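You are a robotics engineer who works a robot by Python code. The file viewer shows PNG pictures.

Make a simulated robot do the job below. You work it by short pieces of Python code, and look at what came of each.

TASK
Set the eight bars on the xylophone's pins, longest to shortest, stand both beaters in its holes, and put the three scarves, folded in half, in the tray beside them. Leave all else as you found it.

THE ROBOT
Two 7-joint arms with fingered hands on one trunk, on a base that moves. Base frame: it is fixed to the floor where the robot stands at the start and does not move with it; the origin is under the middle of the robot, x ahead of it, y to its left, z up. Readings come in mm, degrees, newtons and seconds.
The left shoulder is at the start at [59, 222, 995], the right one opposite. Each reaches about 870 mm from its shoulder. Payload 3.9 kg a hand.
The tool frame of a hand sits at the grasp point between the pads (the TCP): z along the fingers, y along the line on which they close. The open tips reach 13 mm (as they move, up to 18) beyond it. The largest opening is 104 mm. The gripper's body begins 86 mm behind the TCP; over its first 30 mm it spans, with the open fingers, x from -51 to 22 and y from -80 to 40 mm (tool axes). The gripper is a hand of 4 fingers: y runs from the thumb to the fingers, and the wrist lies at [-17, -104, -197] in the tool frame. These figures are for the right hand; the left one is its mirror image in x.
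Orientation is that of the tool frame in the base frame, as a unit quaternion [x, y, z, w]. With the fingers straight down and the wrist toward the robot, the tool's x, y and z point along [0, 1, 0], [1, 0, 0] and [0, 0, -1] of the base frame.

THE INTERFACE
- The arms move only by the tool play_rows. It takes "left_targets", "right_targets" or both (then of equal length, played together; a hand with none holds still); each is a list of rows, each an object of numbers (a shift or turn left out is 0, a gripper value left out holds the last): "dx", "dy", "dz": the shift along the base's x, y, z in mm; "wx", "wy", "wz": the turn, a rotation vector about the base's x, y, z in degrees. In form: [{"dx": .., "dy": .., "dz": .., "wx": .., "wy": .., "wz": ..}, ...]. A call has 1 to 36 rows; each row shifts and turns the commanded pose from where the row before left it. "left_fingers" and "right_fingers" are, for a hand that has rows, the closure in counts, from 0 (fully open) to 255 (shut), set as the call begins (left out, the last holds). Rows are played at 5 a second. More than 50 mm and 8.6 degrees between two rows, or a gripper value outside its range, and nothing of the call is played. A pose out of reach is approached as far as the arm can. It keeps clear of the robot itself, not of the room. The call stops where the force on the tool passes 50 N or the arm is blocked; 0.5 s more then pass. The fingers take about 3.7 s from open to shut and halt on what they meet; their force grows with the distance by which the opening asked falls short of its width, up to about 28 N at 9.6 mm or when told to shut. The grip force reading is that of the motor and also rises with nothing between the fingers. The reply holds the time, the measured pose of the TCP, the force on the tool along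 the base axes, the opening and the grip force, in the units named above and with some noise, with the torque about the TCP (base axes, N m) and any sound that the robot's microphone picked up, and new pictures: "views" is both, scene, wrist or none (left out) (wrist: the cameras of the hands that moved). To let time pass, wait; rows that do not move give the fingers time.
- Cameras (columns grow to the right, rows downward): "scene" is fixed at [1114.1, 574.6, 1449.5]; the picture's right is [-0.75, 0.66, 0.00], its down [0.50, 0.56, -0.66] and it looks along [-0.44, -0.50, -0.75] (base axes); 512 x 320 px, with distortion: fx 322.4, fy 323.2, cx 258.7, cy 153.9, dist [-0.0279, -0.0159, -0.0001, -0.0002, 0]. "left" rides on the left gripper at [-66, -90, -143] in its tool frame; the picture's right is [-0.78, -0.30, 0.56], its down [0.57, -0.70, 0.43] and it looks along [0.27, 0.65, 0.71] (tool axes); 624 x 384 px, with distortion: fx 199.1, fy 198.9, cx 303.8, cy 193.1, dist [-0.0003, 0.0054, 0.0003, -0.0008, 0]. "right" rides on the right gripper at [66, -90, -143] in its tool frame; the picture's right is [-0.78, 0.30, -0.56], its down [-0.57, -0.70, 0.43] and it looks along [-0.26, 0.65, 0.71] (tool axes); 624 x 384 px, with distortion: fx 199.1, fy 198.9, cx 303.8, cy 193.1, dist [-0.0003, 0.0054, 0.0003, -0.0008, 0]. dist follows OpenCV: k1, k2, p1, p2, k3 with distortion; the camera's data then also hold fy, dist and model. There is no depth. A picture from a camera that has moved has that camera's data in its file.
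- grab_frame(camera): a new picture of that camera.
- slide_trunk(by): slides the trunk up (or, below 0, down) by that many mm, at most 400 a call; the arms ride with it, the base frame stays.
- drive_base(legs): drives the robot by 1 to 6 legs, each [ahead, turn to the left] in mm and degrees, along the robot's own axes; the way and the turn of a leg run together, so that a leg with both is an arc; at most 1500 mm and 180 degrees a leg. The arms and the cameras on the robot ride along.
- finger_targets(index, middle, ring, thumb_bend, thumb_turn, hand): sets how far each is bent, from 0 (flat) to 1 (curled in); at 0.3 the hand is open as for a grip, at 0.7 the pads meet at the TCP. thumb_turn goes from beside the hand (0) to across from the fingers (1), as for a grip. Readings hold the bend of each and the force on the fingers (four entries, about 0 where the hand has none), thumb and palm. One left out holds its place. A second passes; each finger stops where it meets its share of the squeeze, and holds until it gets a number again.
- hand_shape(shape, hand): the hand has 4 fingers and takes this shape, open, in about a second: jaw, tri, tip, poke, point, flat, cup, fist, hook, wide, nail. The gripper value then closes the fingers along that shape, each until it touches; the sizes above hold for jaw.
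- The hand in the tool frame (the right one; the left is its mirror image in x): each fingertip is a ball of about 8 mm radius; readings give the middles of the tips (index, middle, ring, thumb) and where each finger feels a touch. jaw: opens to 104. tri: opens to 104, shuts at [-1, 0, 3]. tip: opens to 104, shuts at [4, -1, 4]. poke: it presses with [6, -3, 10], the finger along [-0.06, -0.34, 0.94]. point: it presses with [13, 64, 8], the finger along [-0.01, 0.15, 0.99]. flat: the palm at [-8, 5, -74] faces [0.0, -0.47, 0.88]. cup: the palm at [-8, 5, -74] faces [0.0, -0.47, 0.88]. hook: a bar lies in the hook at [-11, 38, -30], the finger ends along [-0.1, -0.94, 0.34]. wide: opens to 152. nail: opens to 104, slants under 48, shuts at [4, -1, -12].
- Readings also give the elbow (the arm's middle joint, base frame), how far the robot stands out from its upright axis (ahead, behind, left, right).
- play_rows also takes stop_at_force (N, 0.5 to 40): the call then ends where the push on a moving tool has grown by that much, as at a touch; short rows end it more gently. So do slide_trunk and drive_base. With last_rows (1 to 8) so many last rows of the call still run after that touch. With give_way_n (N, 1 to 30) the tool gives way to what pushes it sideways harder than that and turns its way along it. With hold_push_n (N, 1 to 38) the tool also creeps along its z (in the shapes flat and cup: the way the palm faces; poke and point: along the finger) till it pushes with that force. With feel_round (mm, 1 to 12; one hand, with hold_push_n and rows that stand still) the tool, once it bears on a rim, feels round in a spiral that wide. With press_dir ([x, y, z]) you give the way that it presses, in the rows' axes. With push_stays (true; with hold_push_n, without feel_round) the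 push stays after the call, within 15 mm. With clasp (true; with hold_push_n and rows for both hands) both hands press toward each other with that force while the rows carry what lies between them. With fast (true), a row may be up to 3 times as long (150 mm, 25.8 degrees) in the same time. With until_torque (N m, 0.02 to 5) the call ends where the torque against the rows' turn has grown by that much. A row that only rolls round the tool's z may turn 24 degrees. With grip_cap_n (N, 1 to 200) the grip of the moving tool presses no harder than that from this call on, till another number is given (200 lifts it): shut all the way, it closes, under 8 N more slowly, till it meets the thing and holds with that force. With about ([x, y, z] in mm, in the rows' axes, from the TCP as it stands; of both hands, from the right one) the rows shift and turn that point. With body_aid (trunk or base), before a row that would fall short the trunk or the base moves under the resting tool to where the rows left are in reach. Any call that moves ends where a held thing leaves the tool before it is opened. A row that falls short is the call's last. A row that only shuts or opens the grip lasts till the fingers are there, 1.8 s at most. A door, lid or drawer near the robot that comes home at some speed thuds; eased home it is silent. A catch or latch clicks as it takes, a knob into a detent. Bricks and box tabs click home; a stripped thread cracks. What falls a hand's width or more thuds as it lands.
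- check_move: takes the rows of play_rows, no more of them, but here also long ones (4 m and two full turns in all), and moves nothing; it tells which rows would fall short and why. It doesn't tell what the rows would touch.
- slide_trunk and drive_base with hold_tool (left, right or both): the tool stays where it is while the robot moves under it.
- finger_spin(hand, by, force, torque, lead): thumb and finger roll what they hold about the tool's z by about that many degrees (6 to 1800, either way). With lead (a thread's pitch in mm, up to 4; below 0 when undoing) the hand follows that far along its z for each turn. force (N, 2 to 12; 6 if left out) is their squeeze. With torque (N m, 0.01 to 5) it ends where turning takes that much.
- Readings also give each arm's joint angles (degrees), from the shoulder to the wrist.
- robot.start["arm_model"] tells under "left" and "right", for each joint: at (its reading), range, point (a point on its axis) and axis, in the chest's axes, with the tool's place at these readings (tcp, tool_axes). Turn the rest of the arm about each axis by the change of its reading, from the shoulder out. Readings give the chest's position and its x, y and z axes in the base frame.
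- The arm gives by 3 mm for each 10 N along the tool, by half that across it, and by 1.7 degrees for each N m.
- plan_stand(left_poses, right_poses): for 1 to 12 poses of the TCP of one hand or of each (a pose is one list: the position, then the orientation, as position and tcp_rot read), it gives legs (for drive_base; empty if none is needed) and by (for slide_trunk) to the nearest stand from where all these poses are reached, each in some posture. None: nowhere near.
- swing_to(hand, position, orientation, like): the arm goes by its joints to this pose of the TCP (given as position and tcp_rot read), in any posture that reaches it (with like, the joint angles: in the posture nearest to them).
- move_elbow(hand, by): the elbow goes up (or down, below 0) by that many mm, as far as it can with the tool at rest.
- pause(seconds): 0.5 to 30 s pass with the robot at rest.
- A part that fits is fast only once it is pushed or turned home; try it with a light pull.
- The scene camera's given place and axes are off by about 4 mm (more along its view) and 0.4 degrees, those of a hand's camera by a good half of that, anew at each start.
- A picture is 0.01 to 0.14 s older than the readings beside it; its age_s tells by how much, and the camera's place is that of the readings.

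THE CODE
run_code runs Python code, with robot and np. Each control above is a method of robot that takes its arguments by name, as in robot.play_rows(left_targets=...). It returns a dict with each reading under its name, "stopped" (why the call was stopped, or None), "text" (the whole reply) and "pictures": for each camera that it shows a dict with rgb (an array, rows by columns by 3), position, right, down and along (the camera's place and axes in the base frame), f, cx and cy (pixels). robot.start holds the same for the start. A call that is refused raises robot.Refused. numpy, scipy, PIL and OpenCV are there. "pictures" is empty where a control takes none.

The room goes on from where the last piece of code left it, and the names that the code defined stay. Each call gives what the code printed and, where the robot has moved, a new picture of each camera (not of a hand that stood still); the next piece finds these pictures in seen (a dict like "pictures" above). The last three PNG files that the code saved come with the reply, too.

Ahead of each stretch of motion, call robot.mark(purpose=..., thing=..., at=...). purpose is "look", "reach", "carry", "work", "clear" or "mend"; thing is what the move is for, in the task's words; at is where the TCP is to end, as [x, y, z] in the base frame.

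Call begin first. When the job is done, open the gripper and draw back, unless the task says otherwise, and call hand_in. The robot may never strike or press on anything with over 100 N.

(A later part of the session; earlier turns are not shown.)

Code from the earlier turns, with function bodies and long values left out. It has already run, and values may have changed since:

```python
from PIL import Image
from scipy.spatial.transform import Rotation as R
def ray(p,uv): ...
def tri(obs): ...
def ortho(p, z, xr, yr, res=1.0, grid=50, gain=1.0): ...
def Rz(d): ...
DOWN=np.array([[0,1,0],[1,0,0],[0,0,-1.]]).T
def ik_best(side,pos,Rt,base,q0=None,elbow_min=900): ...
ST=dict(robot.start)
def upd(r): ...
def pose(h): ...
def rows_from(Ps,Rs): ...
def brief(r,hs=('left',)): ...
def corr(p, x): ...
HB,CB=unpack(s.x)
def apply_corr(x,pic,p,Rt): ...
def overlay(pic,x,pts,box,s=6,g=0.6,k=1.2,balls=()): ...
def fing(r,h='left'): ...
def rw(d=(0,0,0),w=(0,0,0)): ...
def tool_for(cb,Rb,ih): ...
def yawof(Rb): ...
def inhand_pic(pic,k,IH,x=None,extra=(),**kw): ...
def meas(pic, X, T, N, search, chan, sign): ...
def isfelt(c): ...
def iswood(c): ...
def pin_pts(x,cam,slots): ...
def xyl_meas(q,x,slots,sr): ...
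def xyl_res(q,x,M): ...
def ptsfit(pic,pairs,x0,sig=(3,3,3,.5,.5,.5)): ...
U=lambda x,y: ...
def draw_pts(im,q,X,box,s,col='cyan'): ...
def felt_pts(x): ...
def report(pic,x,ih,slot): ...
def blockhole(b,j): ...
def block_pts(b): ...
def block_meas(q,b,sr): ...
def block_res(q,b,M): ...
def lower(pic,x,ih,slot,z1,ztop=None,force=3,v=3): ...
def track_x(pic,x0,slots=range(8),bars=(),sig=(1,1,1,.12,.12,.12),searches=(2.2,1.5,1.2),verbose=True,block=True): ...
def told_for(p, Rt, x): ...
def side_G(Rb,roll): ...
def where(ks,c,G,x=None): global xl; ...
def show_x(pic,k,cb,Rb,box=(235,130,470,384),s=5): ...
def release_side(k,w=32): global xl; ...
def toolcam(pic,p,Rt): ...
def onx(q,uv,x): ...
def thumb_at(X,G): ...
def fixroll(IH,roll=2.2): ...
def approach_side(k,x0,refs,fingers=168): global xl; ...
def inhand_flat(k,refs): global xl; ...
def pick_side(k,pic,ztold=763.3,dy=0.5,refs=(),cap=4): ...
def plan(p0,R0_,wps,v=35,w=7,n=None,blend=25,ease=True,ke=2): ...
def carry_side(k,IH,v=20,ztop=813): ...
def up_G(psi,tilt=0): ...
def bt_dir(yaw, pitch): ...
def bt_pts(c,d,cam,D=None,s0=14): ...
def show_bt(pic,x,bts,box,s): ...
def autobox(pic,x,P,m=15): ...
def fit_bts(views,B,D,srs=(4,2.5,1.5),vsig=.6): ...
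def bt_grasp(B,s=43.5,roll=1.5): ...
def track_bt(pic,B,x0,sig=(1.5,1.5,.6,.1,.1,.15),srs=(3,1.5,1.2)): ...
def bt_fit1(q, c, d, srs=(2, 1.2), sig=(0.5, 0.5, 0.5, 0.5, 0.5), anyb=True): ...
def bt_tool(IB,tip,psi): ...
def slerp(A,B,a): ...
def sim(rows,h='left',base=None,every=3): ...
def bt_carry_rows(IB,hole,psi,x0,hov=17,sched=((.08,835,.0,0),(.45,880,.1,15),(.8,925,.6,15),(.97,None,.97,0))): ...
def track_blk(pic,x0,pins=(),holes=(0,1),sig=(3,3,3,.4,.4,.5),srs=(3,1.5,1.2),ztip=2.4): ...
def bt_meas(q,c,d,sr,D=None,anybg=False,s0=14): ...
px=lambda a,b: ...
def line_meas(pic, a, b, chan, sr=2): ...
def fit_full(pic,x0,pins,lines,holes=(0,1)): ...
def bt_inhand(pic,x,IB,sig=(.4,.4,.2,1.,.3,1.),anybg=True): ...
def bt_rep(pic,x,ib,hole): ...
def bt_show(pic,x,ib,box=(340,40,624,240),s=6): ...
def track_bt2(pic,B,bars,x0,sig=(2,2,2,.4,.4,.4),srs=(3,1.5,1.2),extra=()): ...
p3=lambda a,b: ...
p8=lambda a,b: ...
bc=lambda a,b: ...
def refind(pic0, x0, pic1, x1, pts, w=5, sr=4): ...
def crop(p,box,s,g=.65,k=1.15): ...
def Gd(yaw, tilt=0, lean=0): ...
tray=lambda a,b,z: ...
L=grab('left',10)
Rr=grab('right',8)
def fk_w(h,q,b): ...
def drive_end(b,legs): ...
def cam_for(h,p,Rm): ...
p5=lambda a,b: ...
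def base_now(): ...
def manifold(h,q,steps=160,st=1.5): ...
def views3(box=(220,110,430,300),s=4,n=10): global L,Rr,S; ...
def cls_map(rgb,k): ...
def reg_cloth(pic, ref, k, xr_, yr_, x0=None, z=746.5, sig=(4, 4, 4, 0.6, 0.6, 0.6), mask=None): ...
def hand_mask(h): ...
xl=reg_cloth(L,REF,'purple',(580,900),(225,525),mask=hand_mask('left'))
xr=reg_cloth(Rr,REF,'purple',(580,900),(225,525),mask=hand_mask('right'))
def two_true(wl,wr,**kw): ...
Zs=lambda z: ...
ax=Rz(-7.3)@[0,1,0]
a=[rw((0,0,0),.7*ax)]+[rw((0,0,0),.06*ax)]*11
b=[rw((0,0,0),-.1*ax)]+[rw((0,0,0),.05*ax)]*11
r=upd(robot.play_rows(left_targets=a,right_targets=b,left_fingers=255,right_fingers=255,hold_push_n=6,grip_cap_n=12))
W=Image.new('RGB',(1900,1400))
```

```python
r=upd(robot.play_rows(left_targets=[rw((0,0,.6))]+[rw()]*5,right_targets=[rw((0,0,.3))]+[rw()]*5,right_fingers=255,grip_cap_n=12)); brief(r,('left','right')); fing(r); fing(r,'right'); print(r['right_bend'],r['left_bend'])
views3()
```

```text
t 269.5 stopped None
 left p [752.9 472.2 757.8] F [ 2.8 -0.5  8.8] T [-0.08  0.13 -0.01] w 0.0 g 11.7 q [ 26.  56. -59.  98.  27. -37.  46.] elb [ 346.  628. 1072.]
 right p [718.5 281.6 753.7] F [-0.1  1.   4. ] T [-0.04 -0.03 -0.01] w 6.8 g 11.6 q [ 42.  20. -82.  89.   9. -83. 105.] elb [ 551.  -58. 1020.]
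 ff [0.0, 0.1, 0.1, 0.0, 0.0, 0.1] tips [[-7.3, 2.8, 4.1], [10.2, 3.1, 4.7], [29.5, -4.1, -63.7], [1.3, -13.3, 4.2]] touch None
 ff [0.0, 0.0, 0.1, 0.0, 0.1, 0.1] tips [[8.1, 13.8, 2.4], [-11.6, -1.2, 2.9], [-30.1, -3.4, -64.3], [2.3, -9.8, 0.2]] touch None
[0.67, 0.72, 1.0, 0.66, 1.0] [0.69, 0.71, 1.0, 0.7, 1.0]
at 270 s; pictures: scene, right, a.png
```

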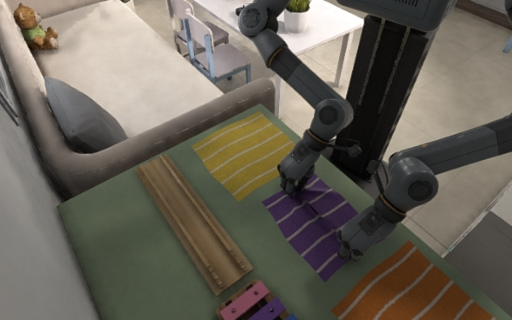

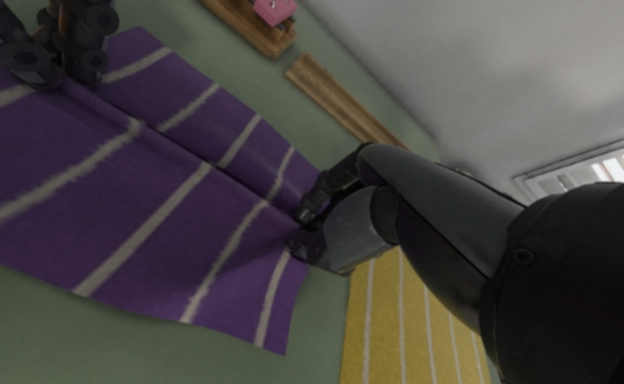

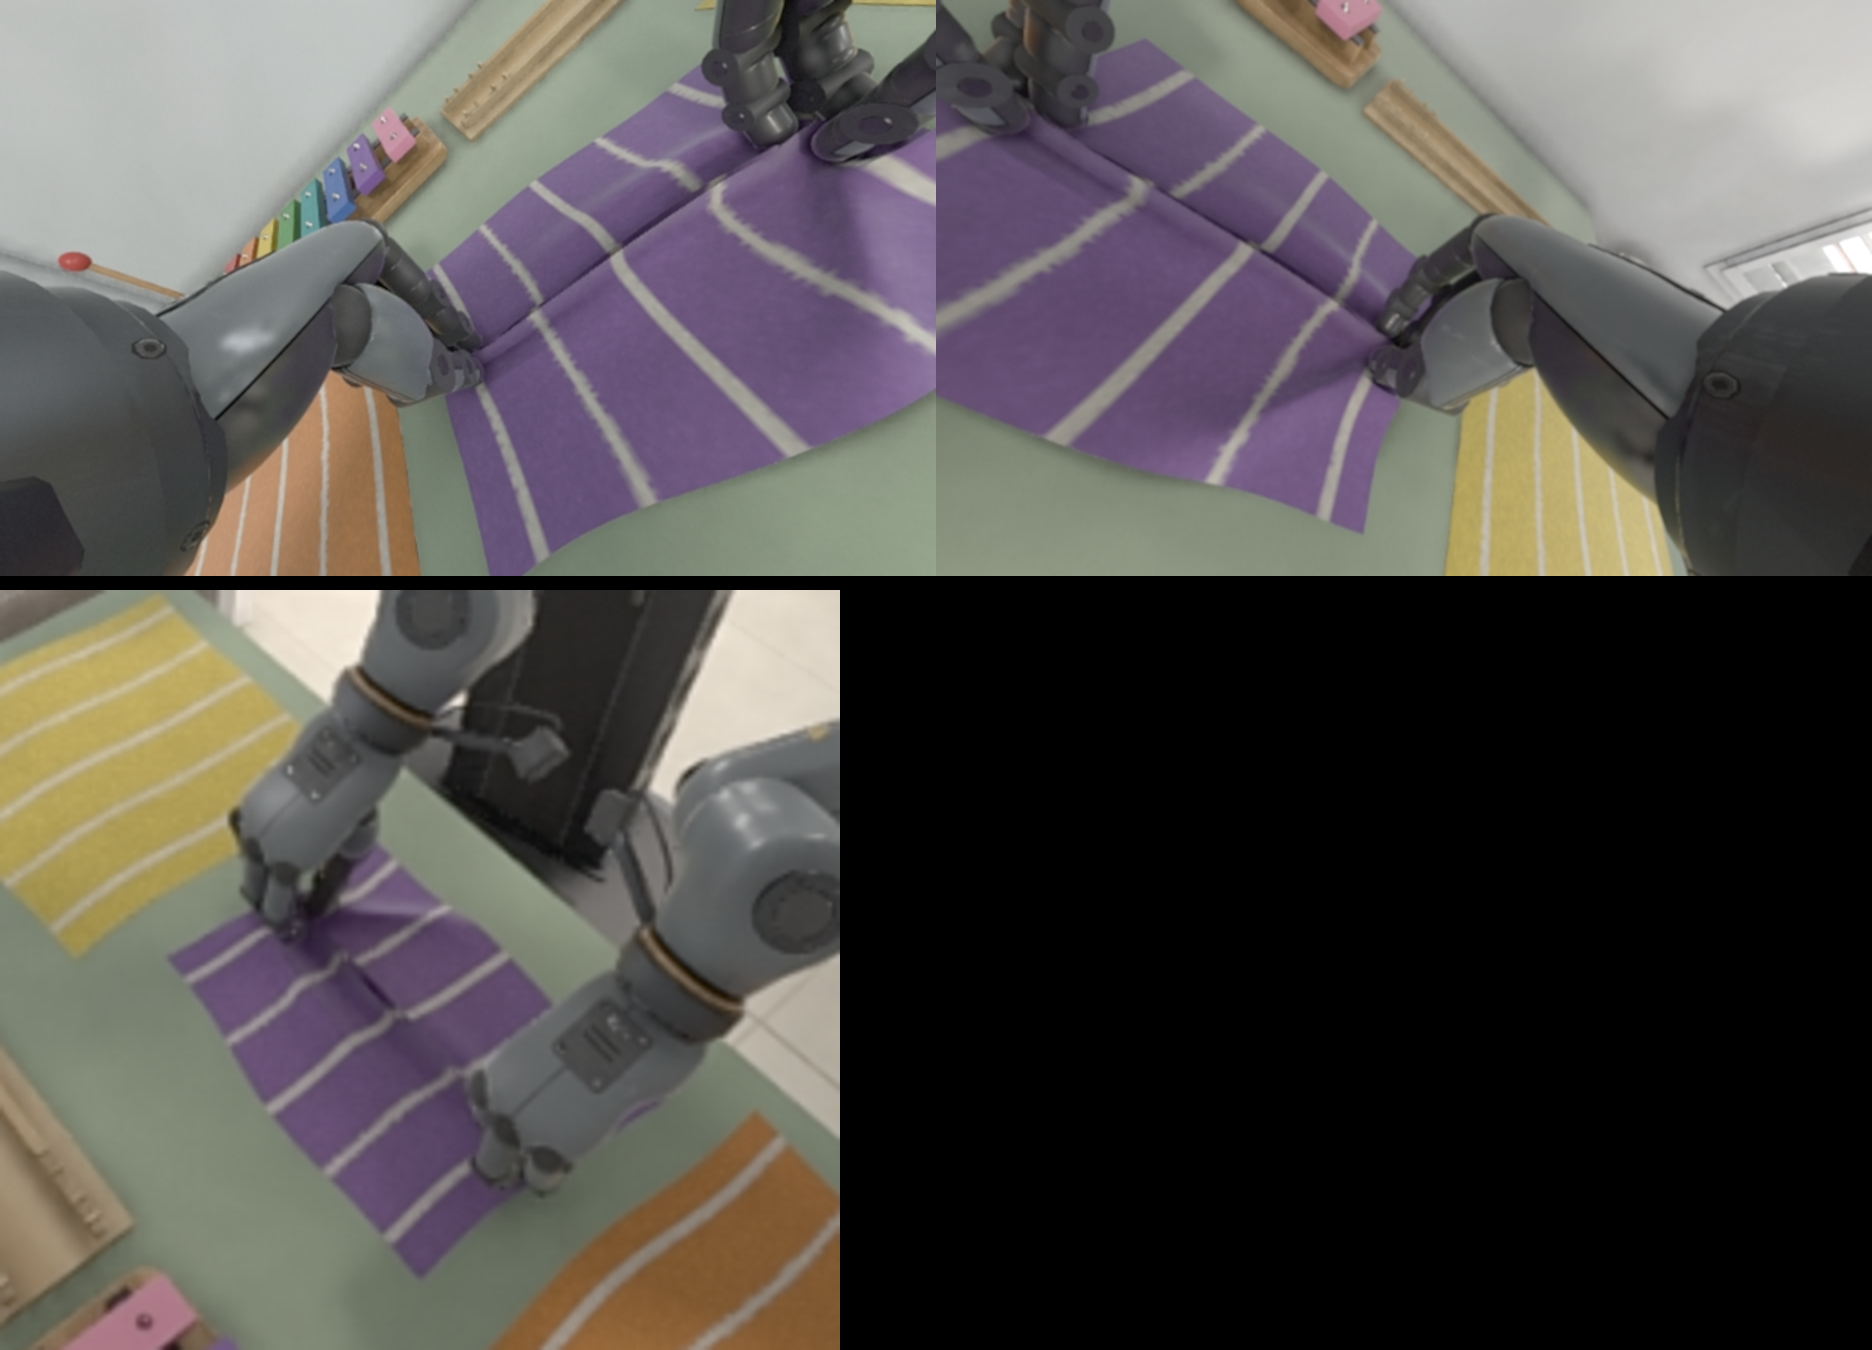

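```python
ortho(corr(S,CB['S0']),746.5,(570,910),(220,525),0.5,20,1.6).save('b.png')
robot.mark(purpose='carry',thing='purple scarf',at=[750.,470.,890.])
dz=[2,4,7,10,14,16,16,16,16,14,11,7]
r=upd(robot.play_rows(left_targets=[rw((0,0,d)) for d in dz],right_targets=[rw((0,0,d)) for d in dz])); brief(r,('left','right')); fing(r); fing(r,'right')
views3((200,80,440,300))
```

```text
t 272.4 stopped None
 left p [750.9 472.7 885.7] F [ 0.4 -1.6  0.2] T [-0.05  0.08 -0.02] w 0.0 g 12.3 q [ 31.  70. -52. 116.  41. -49.  45.] elb [ 341.  661. 1137.]
 right p [718.8 280.8 884. ] F [ 0.1  1.9 -0.3] T [-0.02 -0.02 -0.03] w 3.9 g 12.6 q [ 48.  25. -72. 107.  17. -99.  99.] elb [ 577.  -69. 1051.]
 ff [0.0, 0.1, 0.0, 0.1, 0.0, 0.0] tips [[-7.3, 2.8, 4.1], [10.2, 3.1, 4.7], [29.5, -4.1, -63.7], [1.3, -13.3, 4.2]] touch None
 ff [0.0, 0.0, 0.1, 0.1, 0.0, 0.1] tips [[7.7, 12.1, 3.5], [-10.6, 0.2, 4.3], [-30.1, -3.4, -64.3], [1.8, -7.2, 0.8]] touch None
at 273 s; pictures: scene, right, left, b.png, a.png
```

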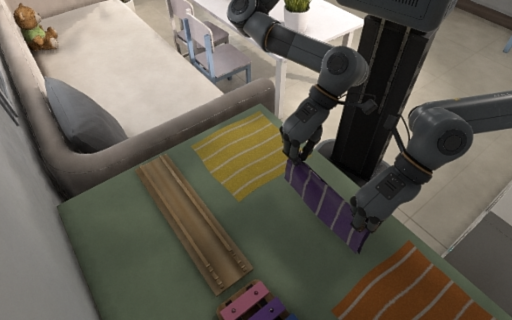

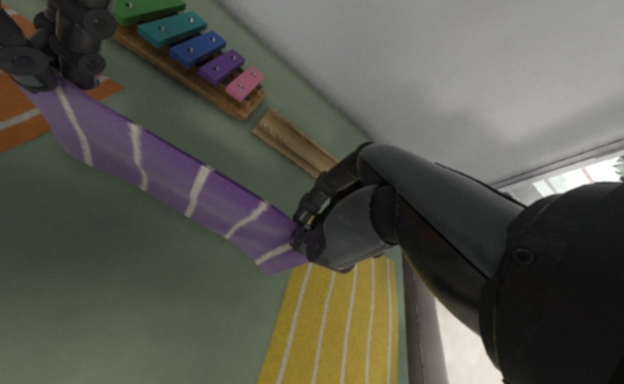

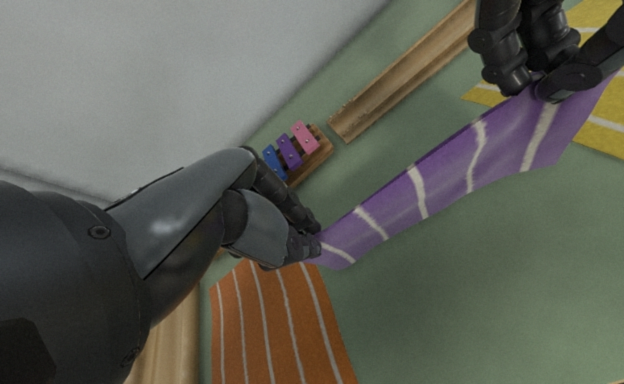

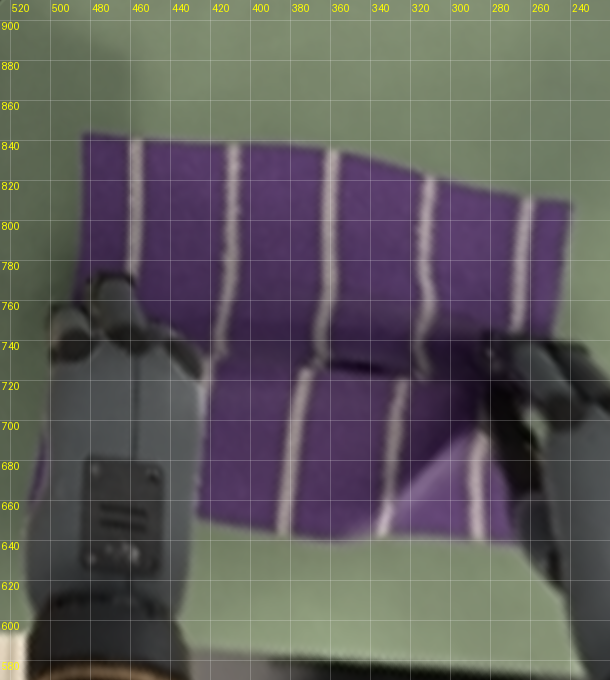

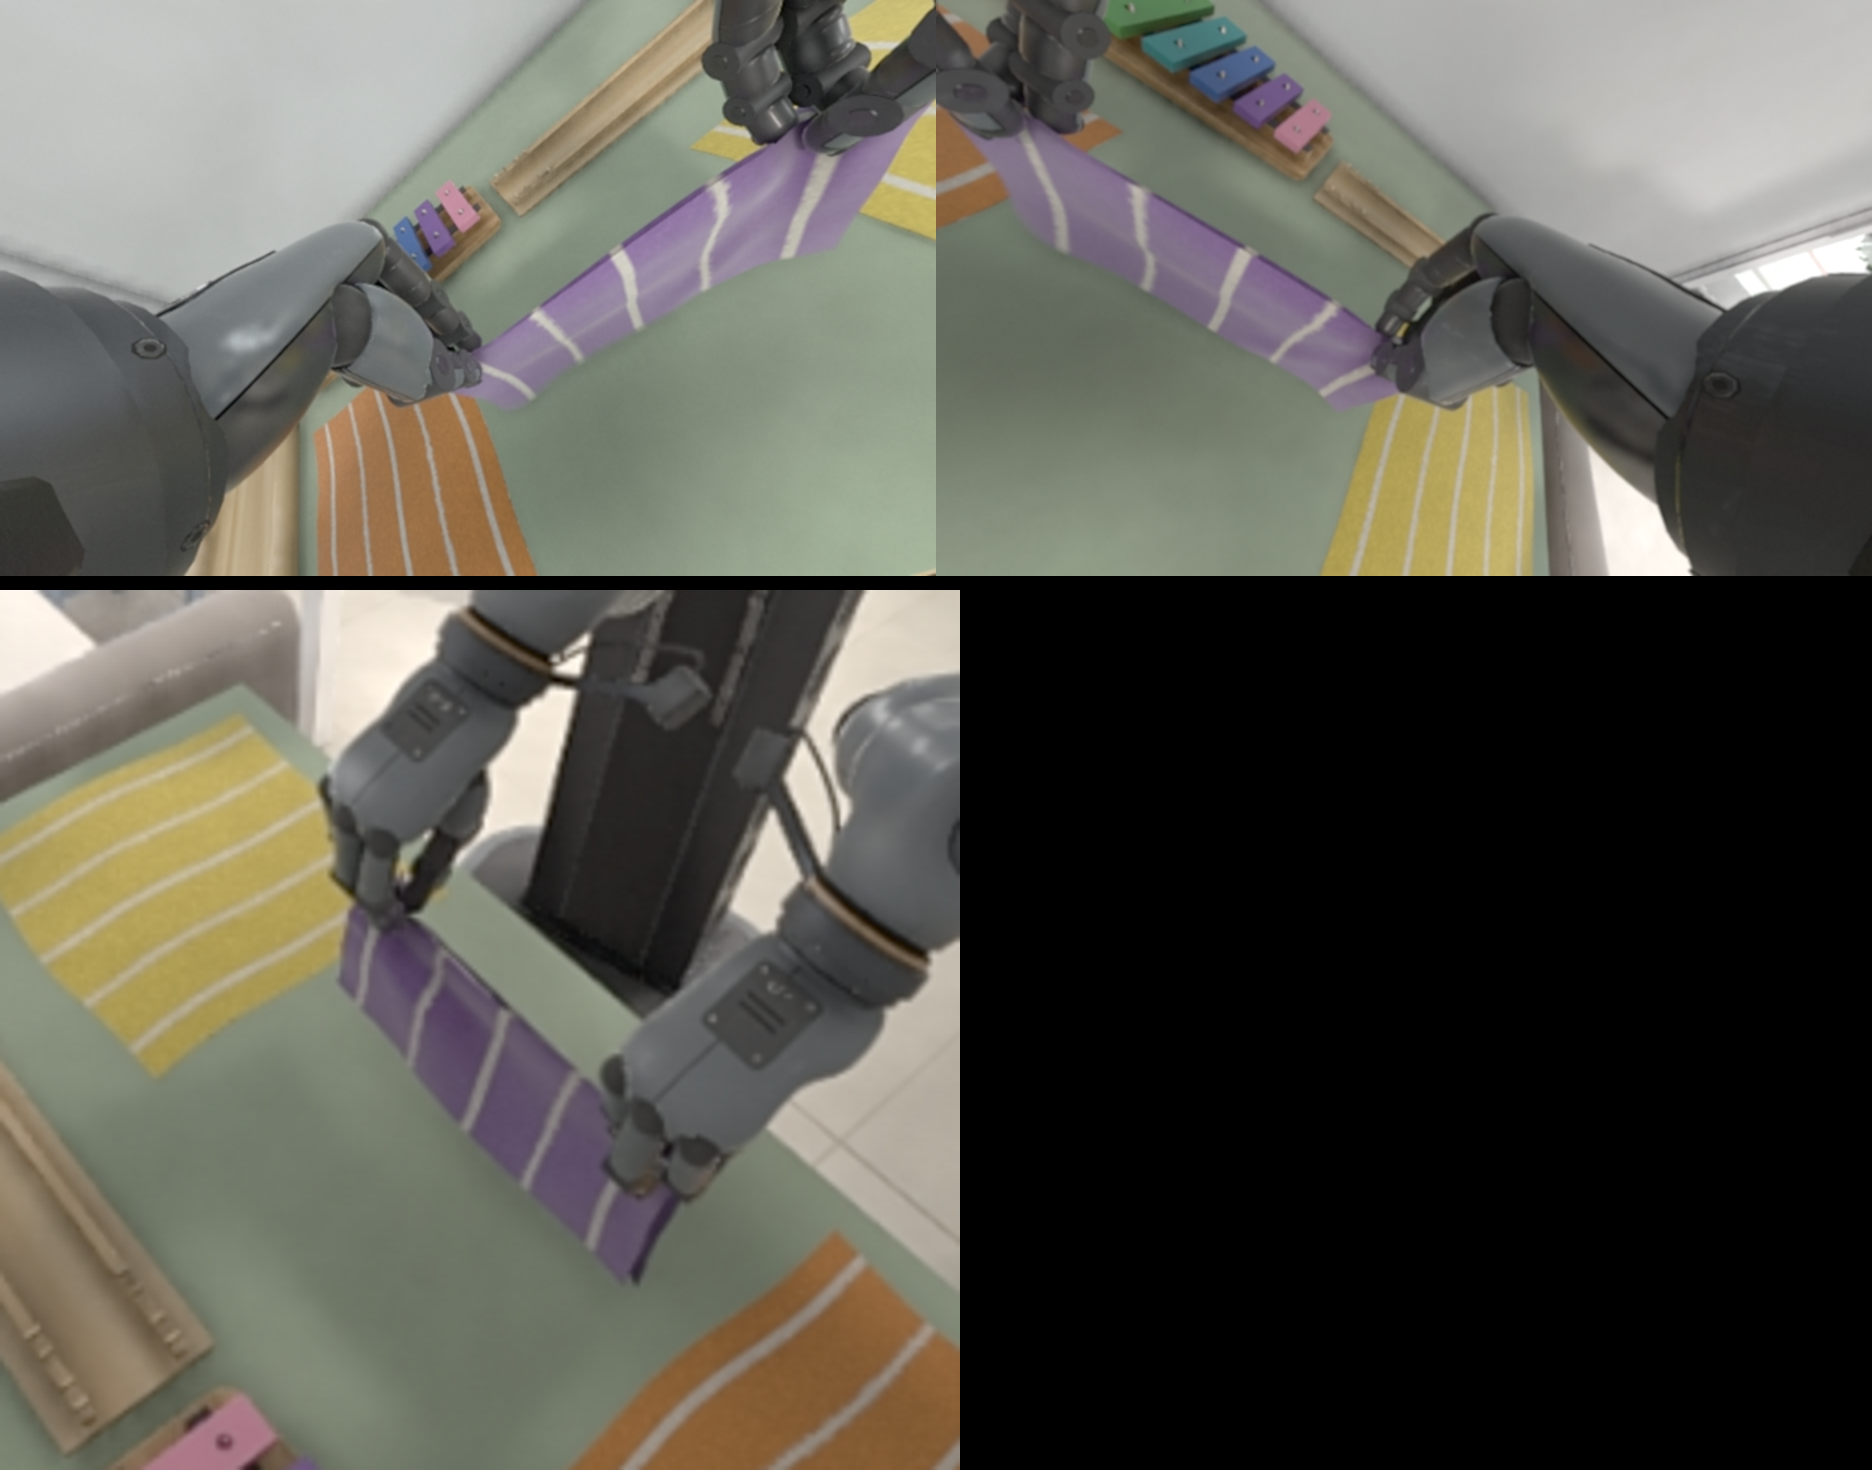

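```python
qL,qR,qS=corr(L,xl),corr(Rr,xr),corr(S,CB['S0'])
pl=lambda a,b: np.array([a/1.5-.5,b/1.5-.5]); prr=lambda a,b: np.array([(a-936)/1.5-.5,b/1.5-.5]); ps=lambda a,b: np.array([200+a/4-.5,80+(b-590)/4-.5])
print(apply_corr(xl,L,*pose('left'))[0],apply_corr(xr,Rr,*pose('right'))[0])
for a,b in (((531,398),(1063,251)),((580,360),(1148,289)),((638,329),(1214,329)),((705,289),(1275,359)),((788,257),(1325,394))): print('near hem',tri([(qL,pl(*a)),(qR,prr(*b))]))
for a,b,c_ in (((535,311),(1138,184),(576,1072)),((616,250),(1244,252),(505,1012)),((722,180),(1333,309),(440,953))): print('crest',tri([(qL,pl(*a)),(qR,prr(*b))]),tri([(qL,pl(*a)),(qR,prr(*b)),(qS,ps(*c_))]))
# far layer's hem: where the scene rays meet the hanging plane
n=Rz(-7.3)@[1,0,0]
for c_ in ((592,1246),(525,1186),(466,1129),(410,1066),(360,1003),(627,1283),(338,982)):
    d=ray(qS,ps(*c_)); o=np.array(qS['position']); print('far hem',[(o+d*((np.array([737+k,373,0])-o)@n)/(d@n)).round() for k in (0,5)])
```

```text
[750.12 469.06 888.31] [724.42 276.74 883.92]
near hem (array([743.93, 475.35, 769.32]), [0.06, 0.09])
near hem (array([741.8 , 421.75, 774.52]), [0.75, 0.88])
near hem (array([736.2 , 371.08, 767.06]), [0.85, 0.85])
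near hem (array([728.45, 320.21, 777.28]), [0.08, 0.07])
near hem (array([718.54, 267.46, 766.58]), [2.22, 1.68])
crest (array([736.83, 419.55, 892.42]), [0.93, 1.17]) (array([740.15, 419.84, 887.79]), [1.55, 3.56, 0.95])
crest (array([733.08, 370.41, 892.08]), [0.78, 0.79]) (array([737.33, 369.18, 885.57]), [1.34, 3.25, 0.67])
crest (array([726.65, 319.81, 892.89]), [0.28, 0.23]) (array([731.99, 315.87, 883.59]), [4.24, 1.91, 0.4])
far hem [array([749., 465., 771.]), array([754., 466., 781.])]
far hem [array([742., 412., 760.]), array([747., 415., 770.])]
far hem [array([735., 361., 753.]), array([741., 364., 763.])]
far hem [array([728., 307., 755.]), array([734., 310., 765.])]
far hem [array([722., 254., 763.]), array([727., 259., 773.])]
far hem [array([752., 492., 772.]), array([757., 493., 781.])]
far hem [array([719., 231., 760.]), array([724., 235., 770.])]
at 273 s; pictures: none, as the robot has not moved
```

```python
def pair_state(pl,pr):
    M=(pl[0]+pr[0])/2; d=pl[0]-pr[0]; return M,np.degrees(np.arctan2(d[1],d[0]))-90,np.linalg.norm(d[:2])/2
def pair_pose(M,yaw,s,tilt=0,lean=0):
    o=Rz(yaw)@[0,s,0]; G=Gd(yaw,tilt,lean); return (np.array(M)+o,G),(np.array(M)-o,G)
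def pair_rows(pl,pr,wps,v=30,w=6,blend=20,ke=3,n=None):
    # wps: (middle, yaw, half spacing, tilt, lean); the hands stay a rigid pair all the way
    M,yaw,s=pair_state(pl,pr); e=np.degrees(R.from_matrix(DOWN.T@Rz(-yaw)@pl[1]).as_rotvec())
    S_=[np.r_[M,yaw,s,-e[0],-e[1]]]+[np.r_[w_[0],w_[1:]] for w_ in wps]; ss=[0]
    for a,b in zip(S_,S_[1:]): d=b-a; ss.append(ss[-1]+max((np.linalg.norm(d[:3])+np.radians(abs(d[3]))*s*.5)/v,np.linalg.norm(d[[3,5,6]])/w,1e-6))
    ss=np.array(ss); S_=np.array(S_); Lt=ss[-1]; at=lambda t: np.array([np.interp(t,ss,S_[:,i]) for i in range(7)])
    N=n or max(1,int(np.ceil(Lt+(ke if Lt>1 else 0)))); wt=np.ones(N); k=min(ke,(N-1)//2)
    for j in range(k): wt[j]=wt[N-1-j]=(j+1)/(k+1)
    tt=np.r_[0,np.cumsum(wt)]/wt.sum()*Lt; out=[]
    st=[np.mean([at(t+x) for x in np.linspace(-1,1,9)*min(blend/v,t,Lt-t)],0) for t in tt]
    for j,p0 in enumerate((pl,pr)):
        Ps=[pair_pose(x[:3],*x[3:])[j] for x in st]; dp=p0[0]-Ps[0][0]; dR=R.from_matrix(p0[1]@Ps[0][1].T).as_rotvec(); fade=np.clip(1-tt/ss[1],0,1)
        out.append(rows_from([P_[0]+f*dp for P_,f in zip(Ps,fade)],[R.from_rotvec(f*dR).as_matrix()@P_[1] for P_,f in zip(Ps,fade)]))
    return out
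BASE=base_now(); TB=tuple(drive_end(BASE,[(274,60)])[-1])+(1221.6,); print(BASE,TB)
for k,(M,tl) in {'far':(tray(-160,150,880),18),'near':(tray(-160,40,778),8)}.items():
    for h,(p,G_) in zip(('left','right'),pair_pose(M,85.8,97,tl,6)):
        q,e,el,m=ik_best(h,p,G_,TB,ST[h+'_joint angles'],elbow_min=900); F=fk_w(h,q,TB); print(k,h,p.round(),q.round(),round(e,1),el.round(),'wrist',F[2][5].round())
pl,pr=pose('left'),pose('right'); M,yaw,s=pair_state(pl,pr); print(M,yaw,s)
M1=np.array([BASE[0],BASE[1],0])+Rz(BASE[2])@[570,-60,922]
a,b=pair_rows(pl,pr,[(M+[5,-10,22],yaw+3,s-2,3,0),(M1,yaw+31,s-2,8,0)],v=26,w=5)
print(len(a),robot.check_move(left_targets=a,right_targets=b)['text'])
```

```text
(227.1, 160.6, 9.729837466954315, 1221.7) (np.float64(428.41886337420436), np.float64(327.91531773977255), np.float64(69.72983746695431), 1221.6)
far left [693. 982. 880.] [ 58.  19. -76.  71.   5. -68. 101.] 0.0 [ 314.  729. 1084.] wrist [ 644.  826. 1032.]
far right [886. 967. 880.] [ 40.  40. -47.  75.  23. -34.  36.] 0.0 [ 869.  459. 1065.] wrist [ 871.  808. 1035.]
near left [685. 872. 778.] [ 51.  18. -84.  77.   7. -71. 109.] 0.0 [ 304.  706. 1048.] wrist [638. 745. 955.]
near right [878. 858. 778.] [ 28.  48. -53.  85.  19. -35.  42.] 0.0 [ 888.  391. 1050.] wrist [865. 727. 959.]
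[734.85 376.75 884.85] -9.496210709066816 97.28311775431541
12 every row is in reach
left fingertips at the last pose, as now bent (base frame): [[770.0, 282.0, 918.0], [763.0, 299.0, 919.0], [741.0, 311.0, 985.0], [752.0, 284.0, 916.0]]
right fingertips at the last pose, as now bent (base frame): [[842.0, 121.0, 921.0], [838.0, 99.0, 918.0], [833.0, 76.0, 985.0], [826.0, 108.0, 920.0]]
at 274 s; pictures: scene
```

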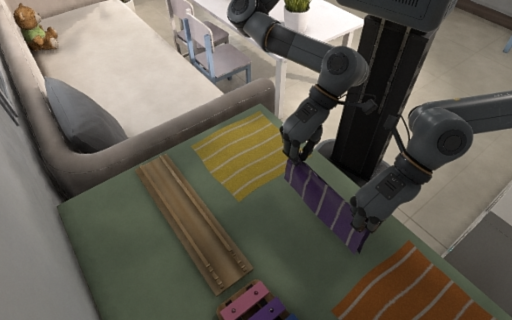

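```python
def true_pair(): return apply_corr(xl,L,*pose('left')),apply_corr(xr,Rr,*pose('right'))
pl,pr=true_pair(); M,yaw,s=pair_state(pl,pr); print(M,yaw,s); S0=s
a,b=pair_rows(pl,pr,[(M+[5,-10,22],yaw+3,s-1.5,3,0),(M1,24,s-2,8,0)],v=24,w=5)
robot.mark(purpose='carry',thing='purple scarf',at=[float(v) for v in tray(-257,40,778)])
r=upd(robot.play_rows(left_targets=a,right_targets=b)); brief(r,('left','right'))
views3((150,40,440,300),3)
```

```text
[737.27 372.9  886.12] -7.610143626864286 97.01908084970759
t 276.8 stopped None
 left p [761.2 288.8 919.5] F [ 0.7 -0.3  0.4] T [-0.08  0.07 -0.03] w 0.0 g 11.6 q [ 40.  33. -64. 113.   5. -95.  87.] elb [ 443.  537. 1042.]
 right p [831.9 115.2 921.8] F [-0.9  1.  -0.5] T [-0.02 -0.09 -0.07] w 3.5 g 11.9 q [ 42.  66. -64. 118.  26. -51.  65.] elb [ 536. -249. 1146.]
at 277 s; pictures: scene, right, left, a.png
```

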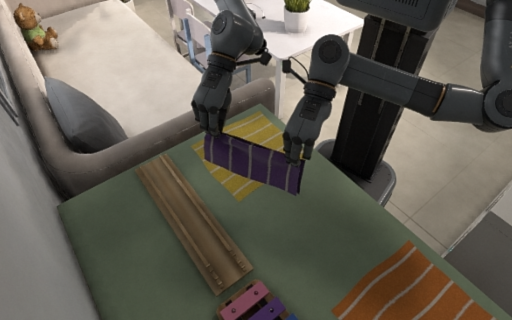

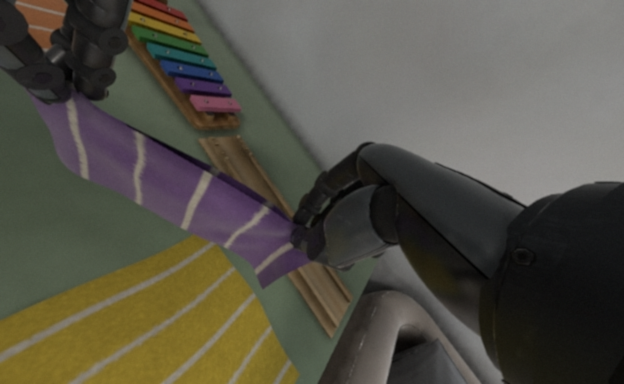

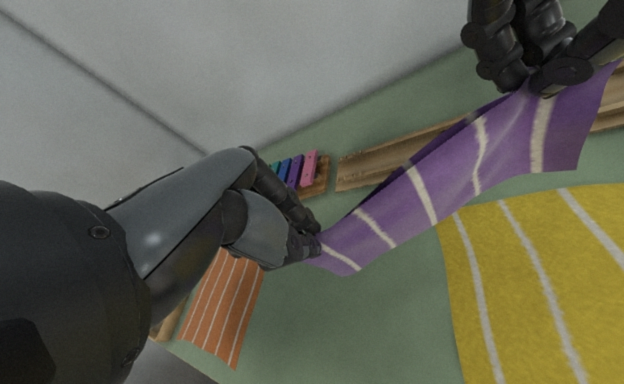

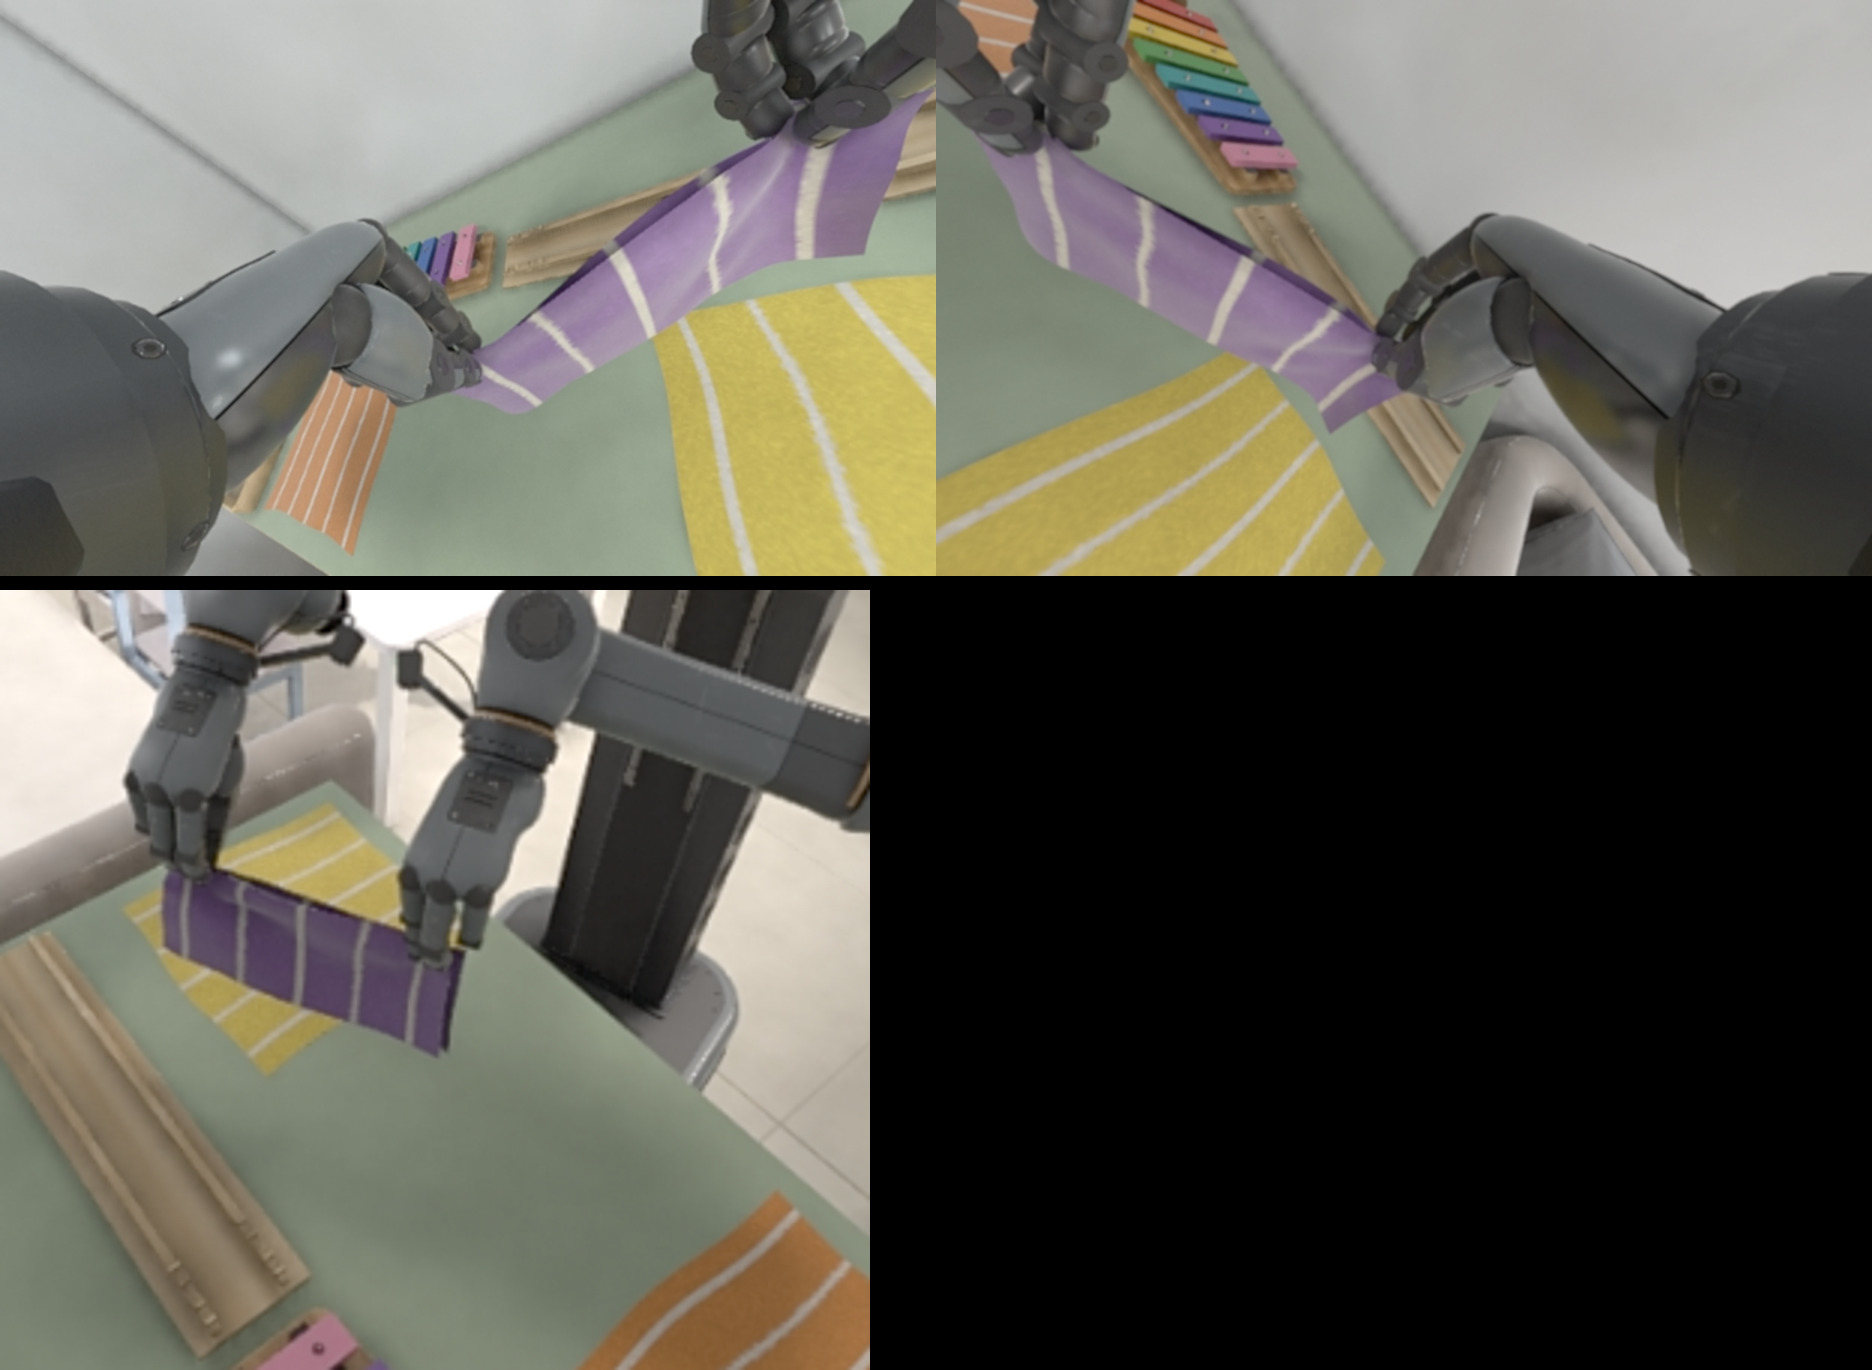

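```python
r=upd(robot.drive_base(legs=[[274,60]])); brief(r,('left','right')); BASE=base_now(); print(BASE)
views3((250,40,512,320),2); LC,RC=L,Rr
```

```text
t 280.5 stopped None
 left p [572.  862.5 919.1] F [0.7 0.6 0.4] T [-0.11 -0.03 -0.03] w 0.0 g 11.5 q [ 40.  33. -64. 113.   5. -95.  87.] elb [ 202.  702. 1042.]
 right p [757.6 840.7 922. ] F [-1.4 -0.1 -0.3] T [ 0.03 -0.06 -0.07] w 3.4 g 11.9 q [ 42.  66. -64. 118.  26. -51.  65.] elb [ 936.  406. 1146.]
(428.2, 332.4, 71.08309817310514, 1222.3)
at 281 s; pictures: scene, right, left, a.png
```

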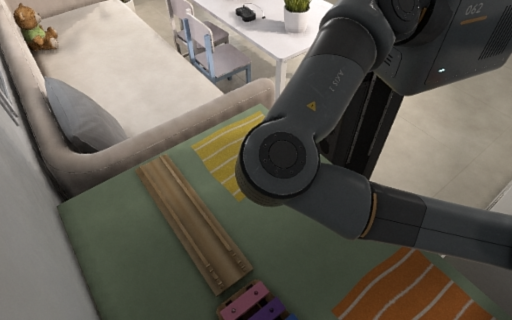

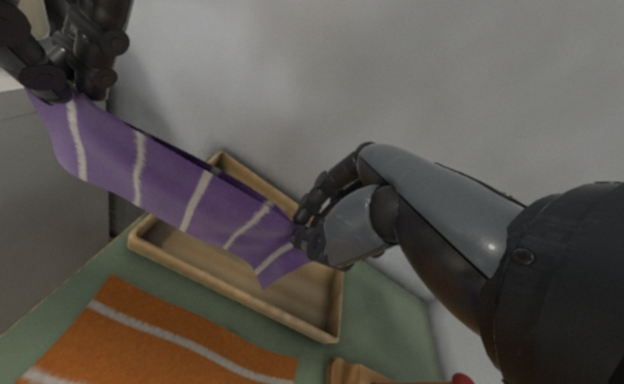

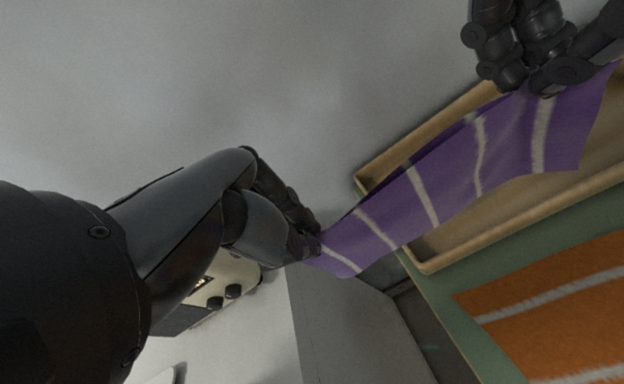

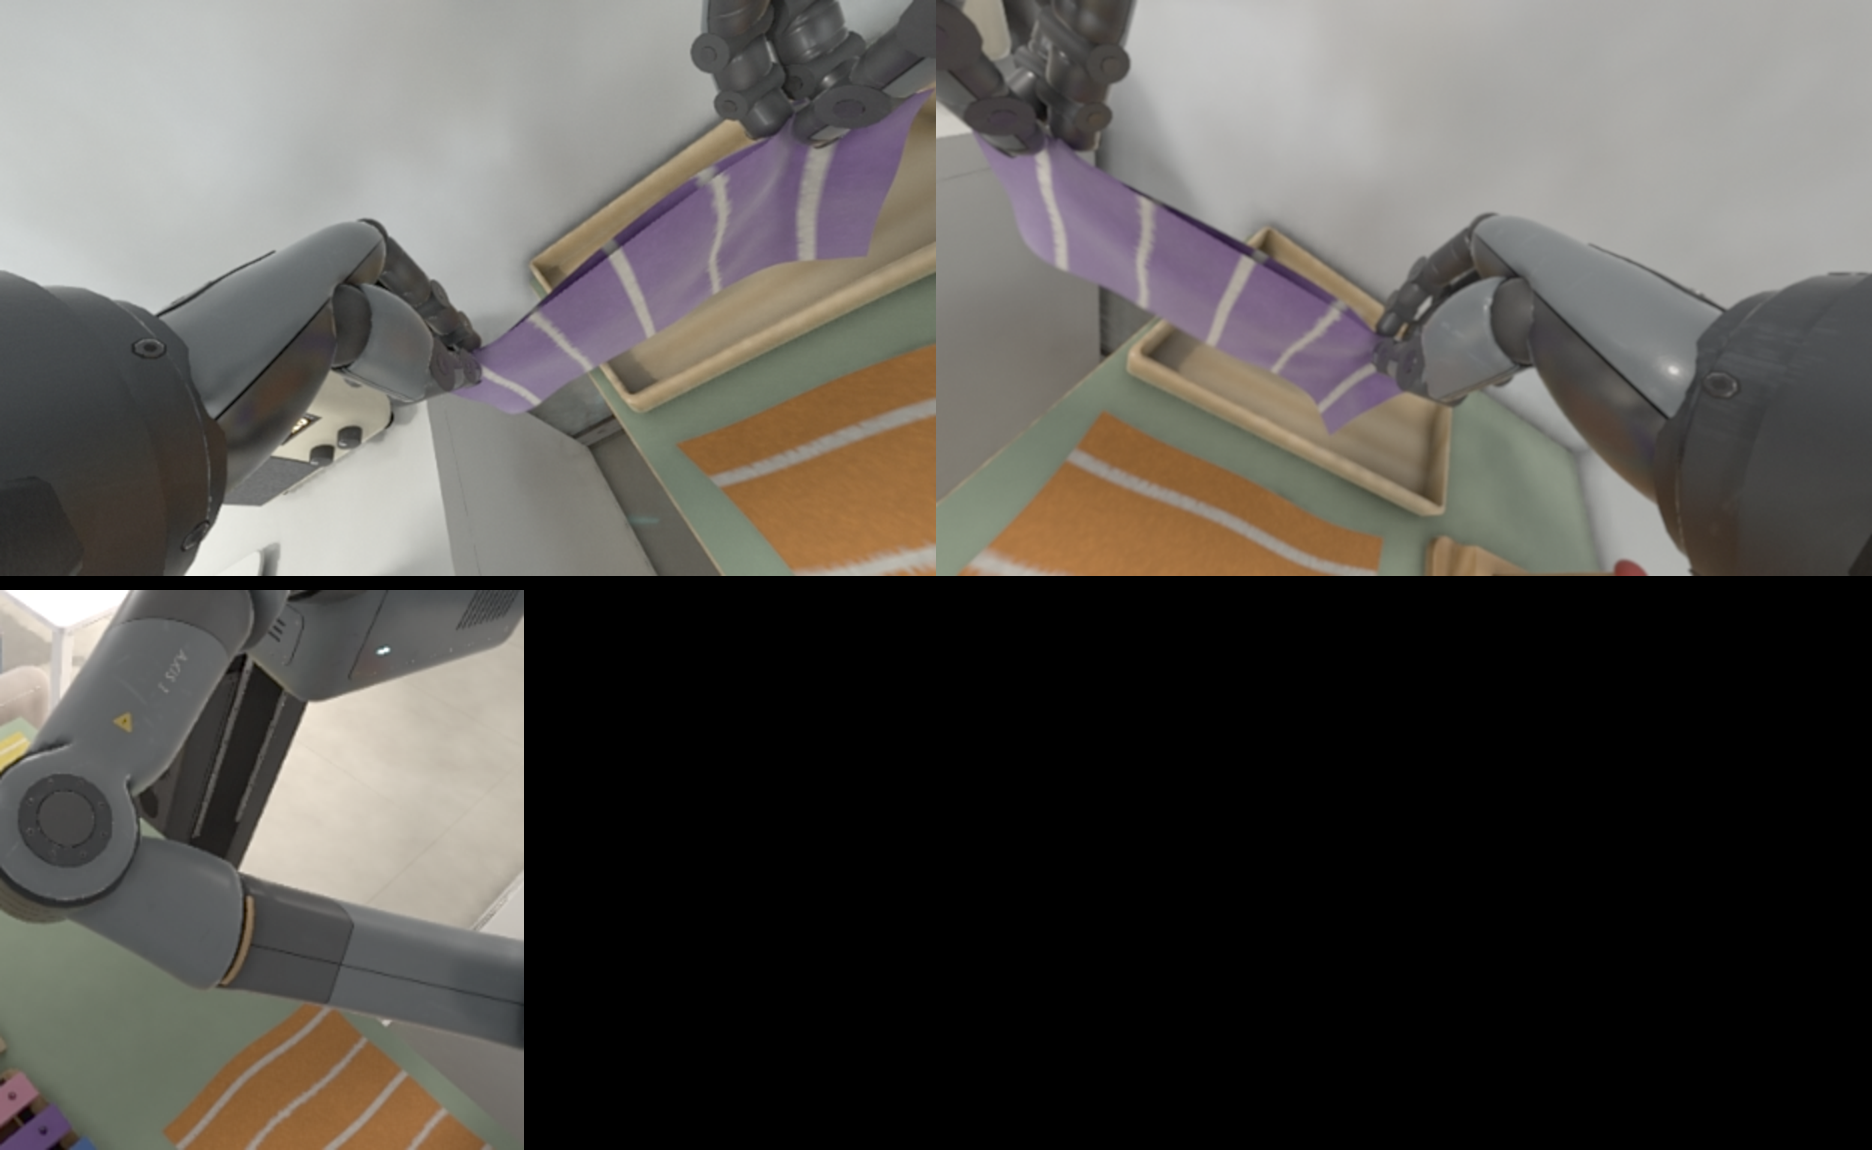

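```python
def rim_pts(step=6):
    P=[]
    for a0,a1,b0,b1 in ((-305,0,0,182),(-311,6,-6,188)):
        P+=[tray(a,b,779.5) for a in np.arange(a0,a1+.1,step) for b in (b0,b1)]+[tray(a,b,779.5) for b in np.arange(b0,b1+.1,step) for a in (a0,a1)]
    return np.array(P)
OC=[np.array([636,799,746.]),np.array([895,777,746.])]
def rot_x(x,deg): return np.r_[Rz(deg)@x[:3],Rz(deg)@x[3:]]
xl0,xr0=rot_x(xl,61),rot_x(xr,61)
def show_tray(xa,xb,bl=(330,60,624,330),br=(100,130,380,384),s=3,extra=()):
    W=Image.new('RGB',(1900,max(bl[3]-bl[1],br[3]-br[1])*s))
    for i,(p,x,box) in enumerate(((L,xa,bl),(Rr,xb,br))):
        im=overlay(p,x,OC+list(extra),box,s); draw_pts(im,corr(p,x),rim_pts(),box,s,'cyan'); W.paste(im,(950*i,0))
    W.save('a.png')
show_tray(xl0,xr0)
```

```text
at 281 s; pictures: a.png
```

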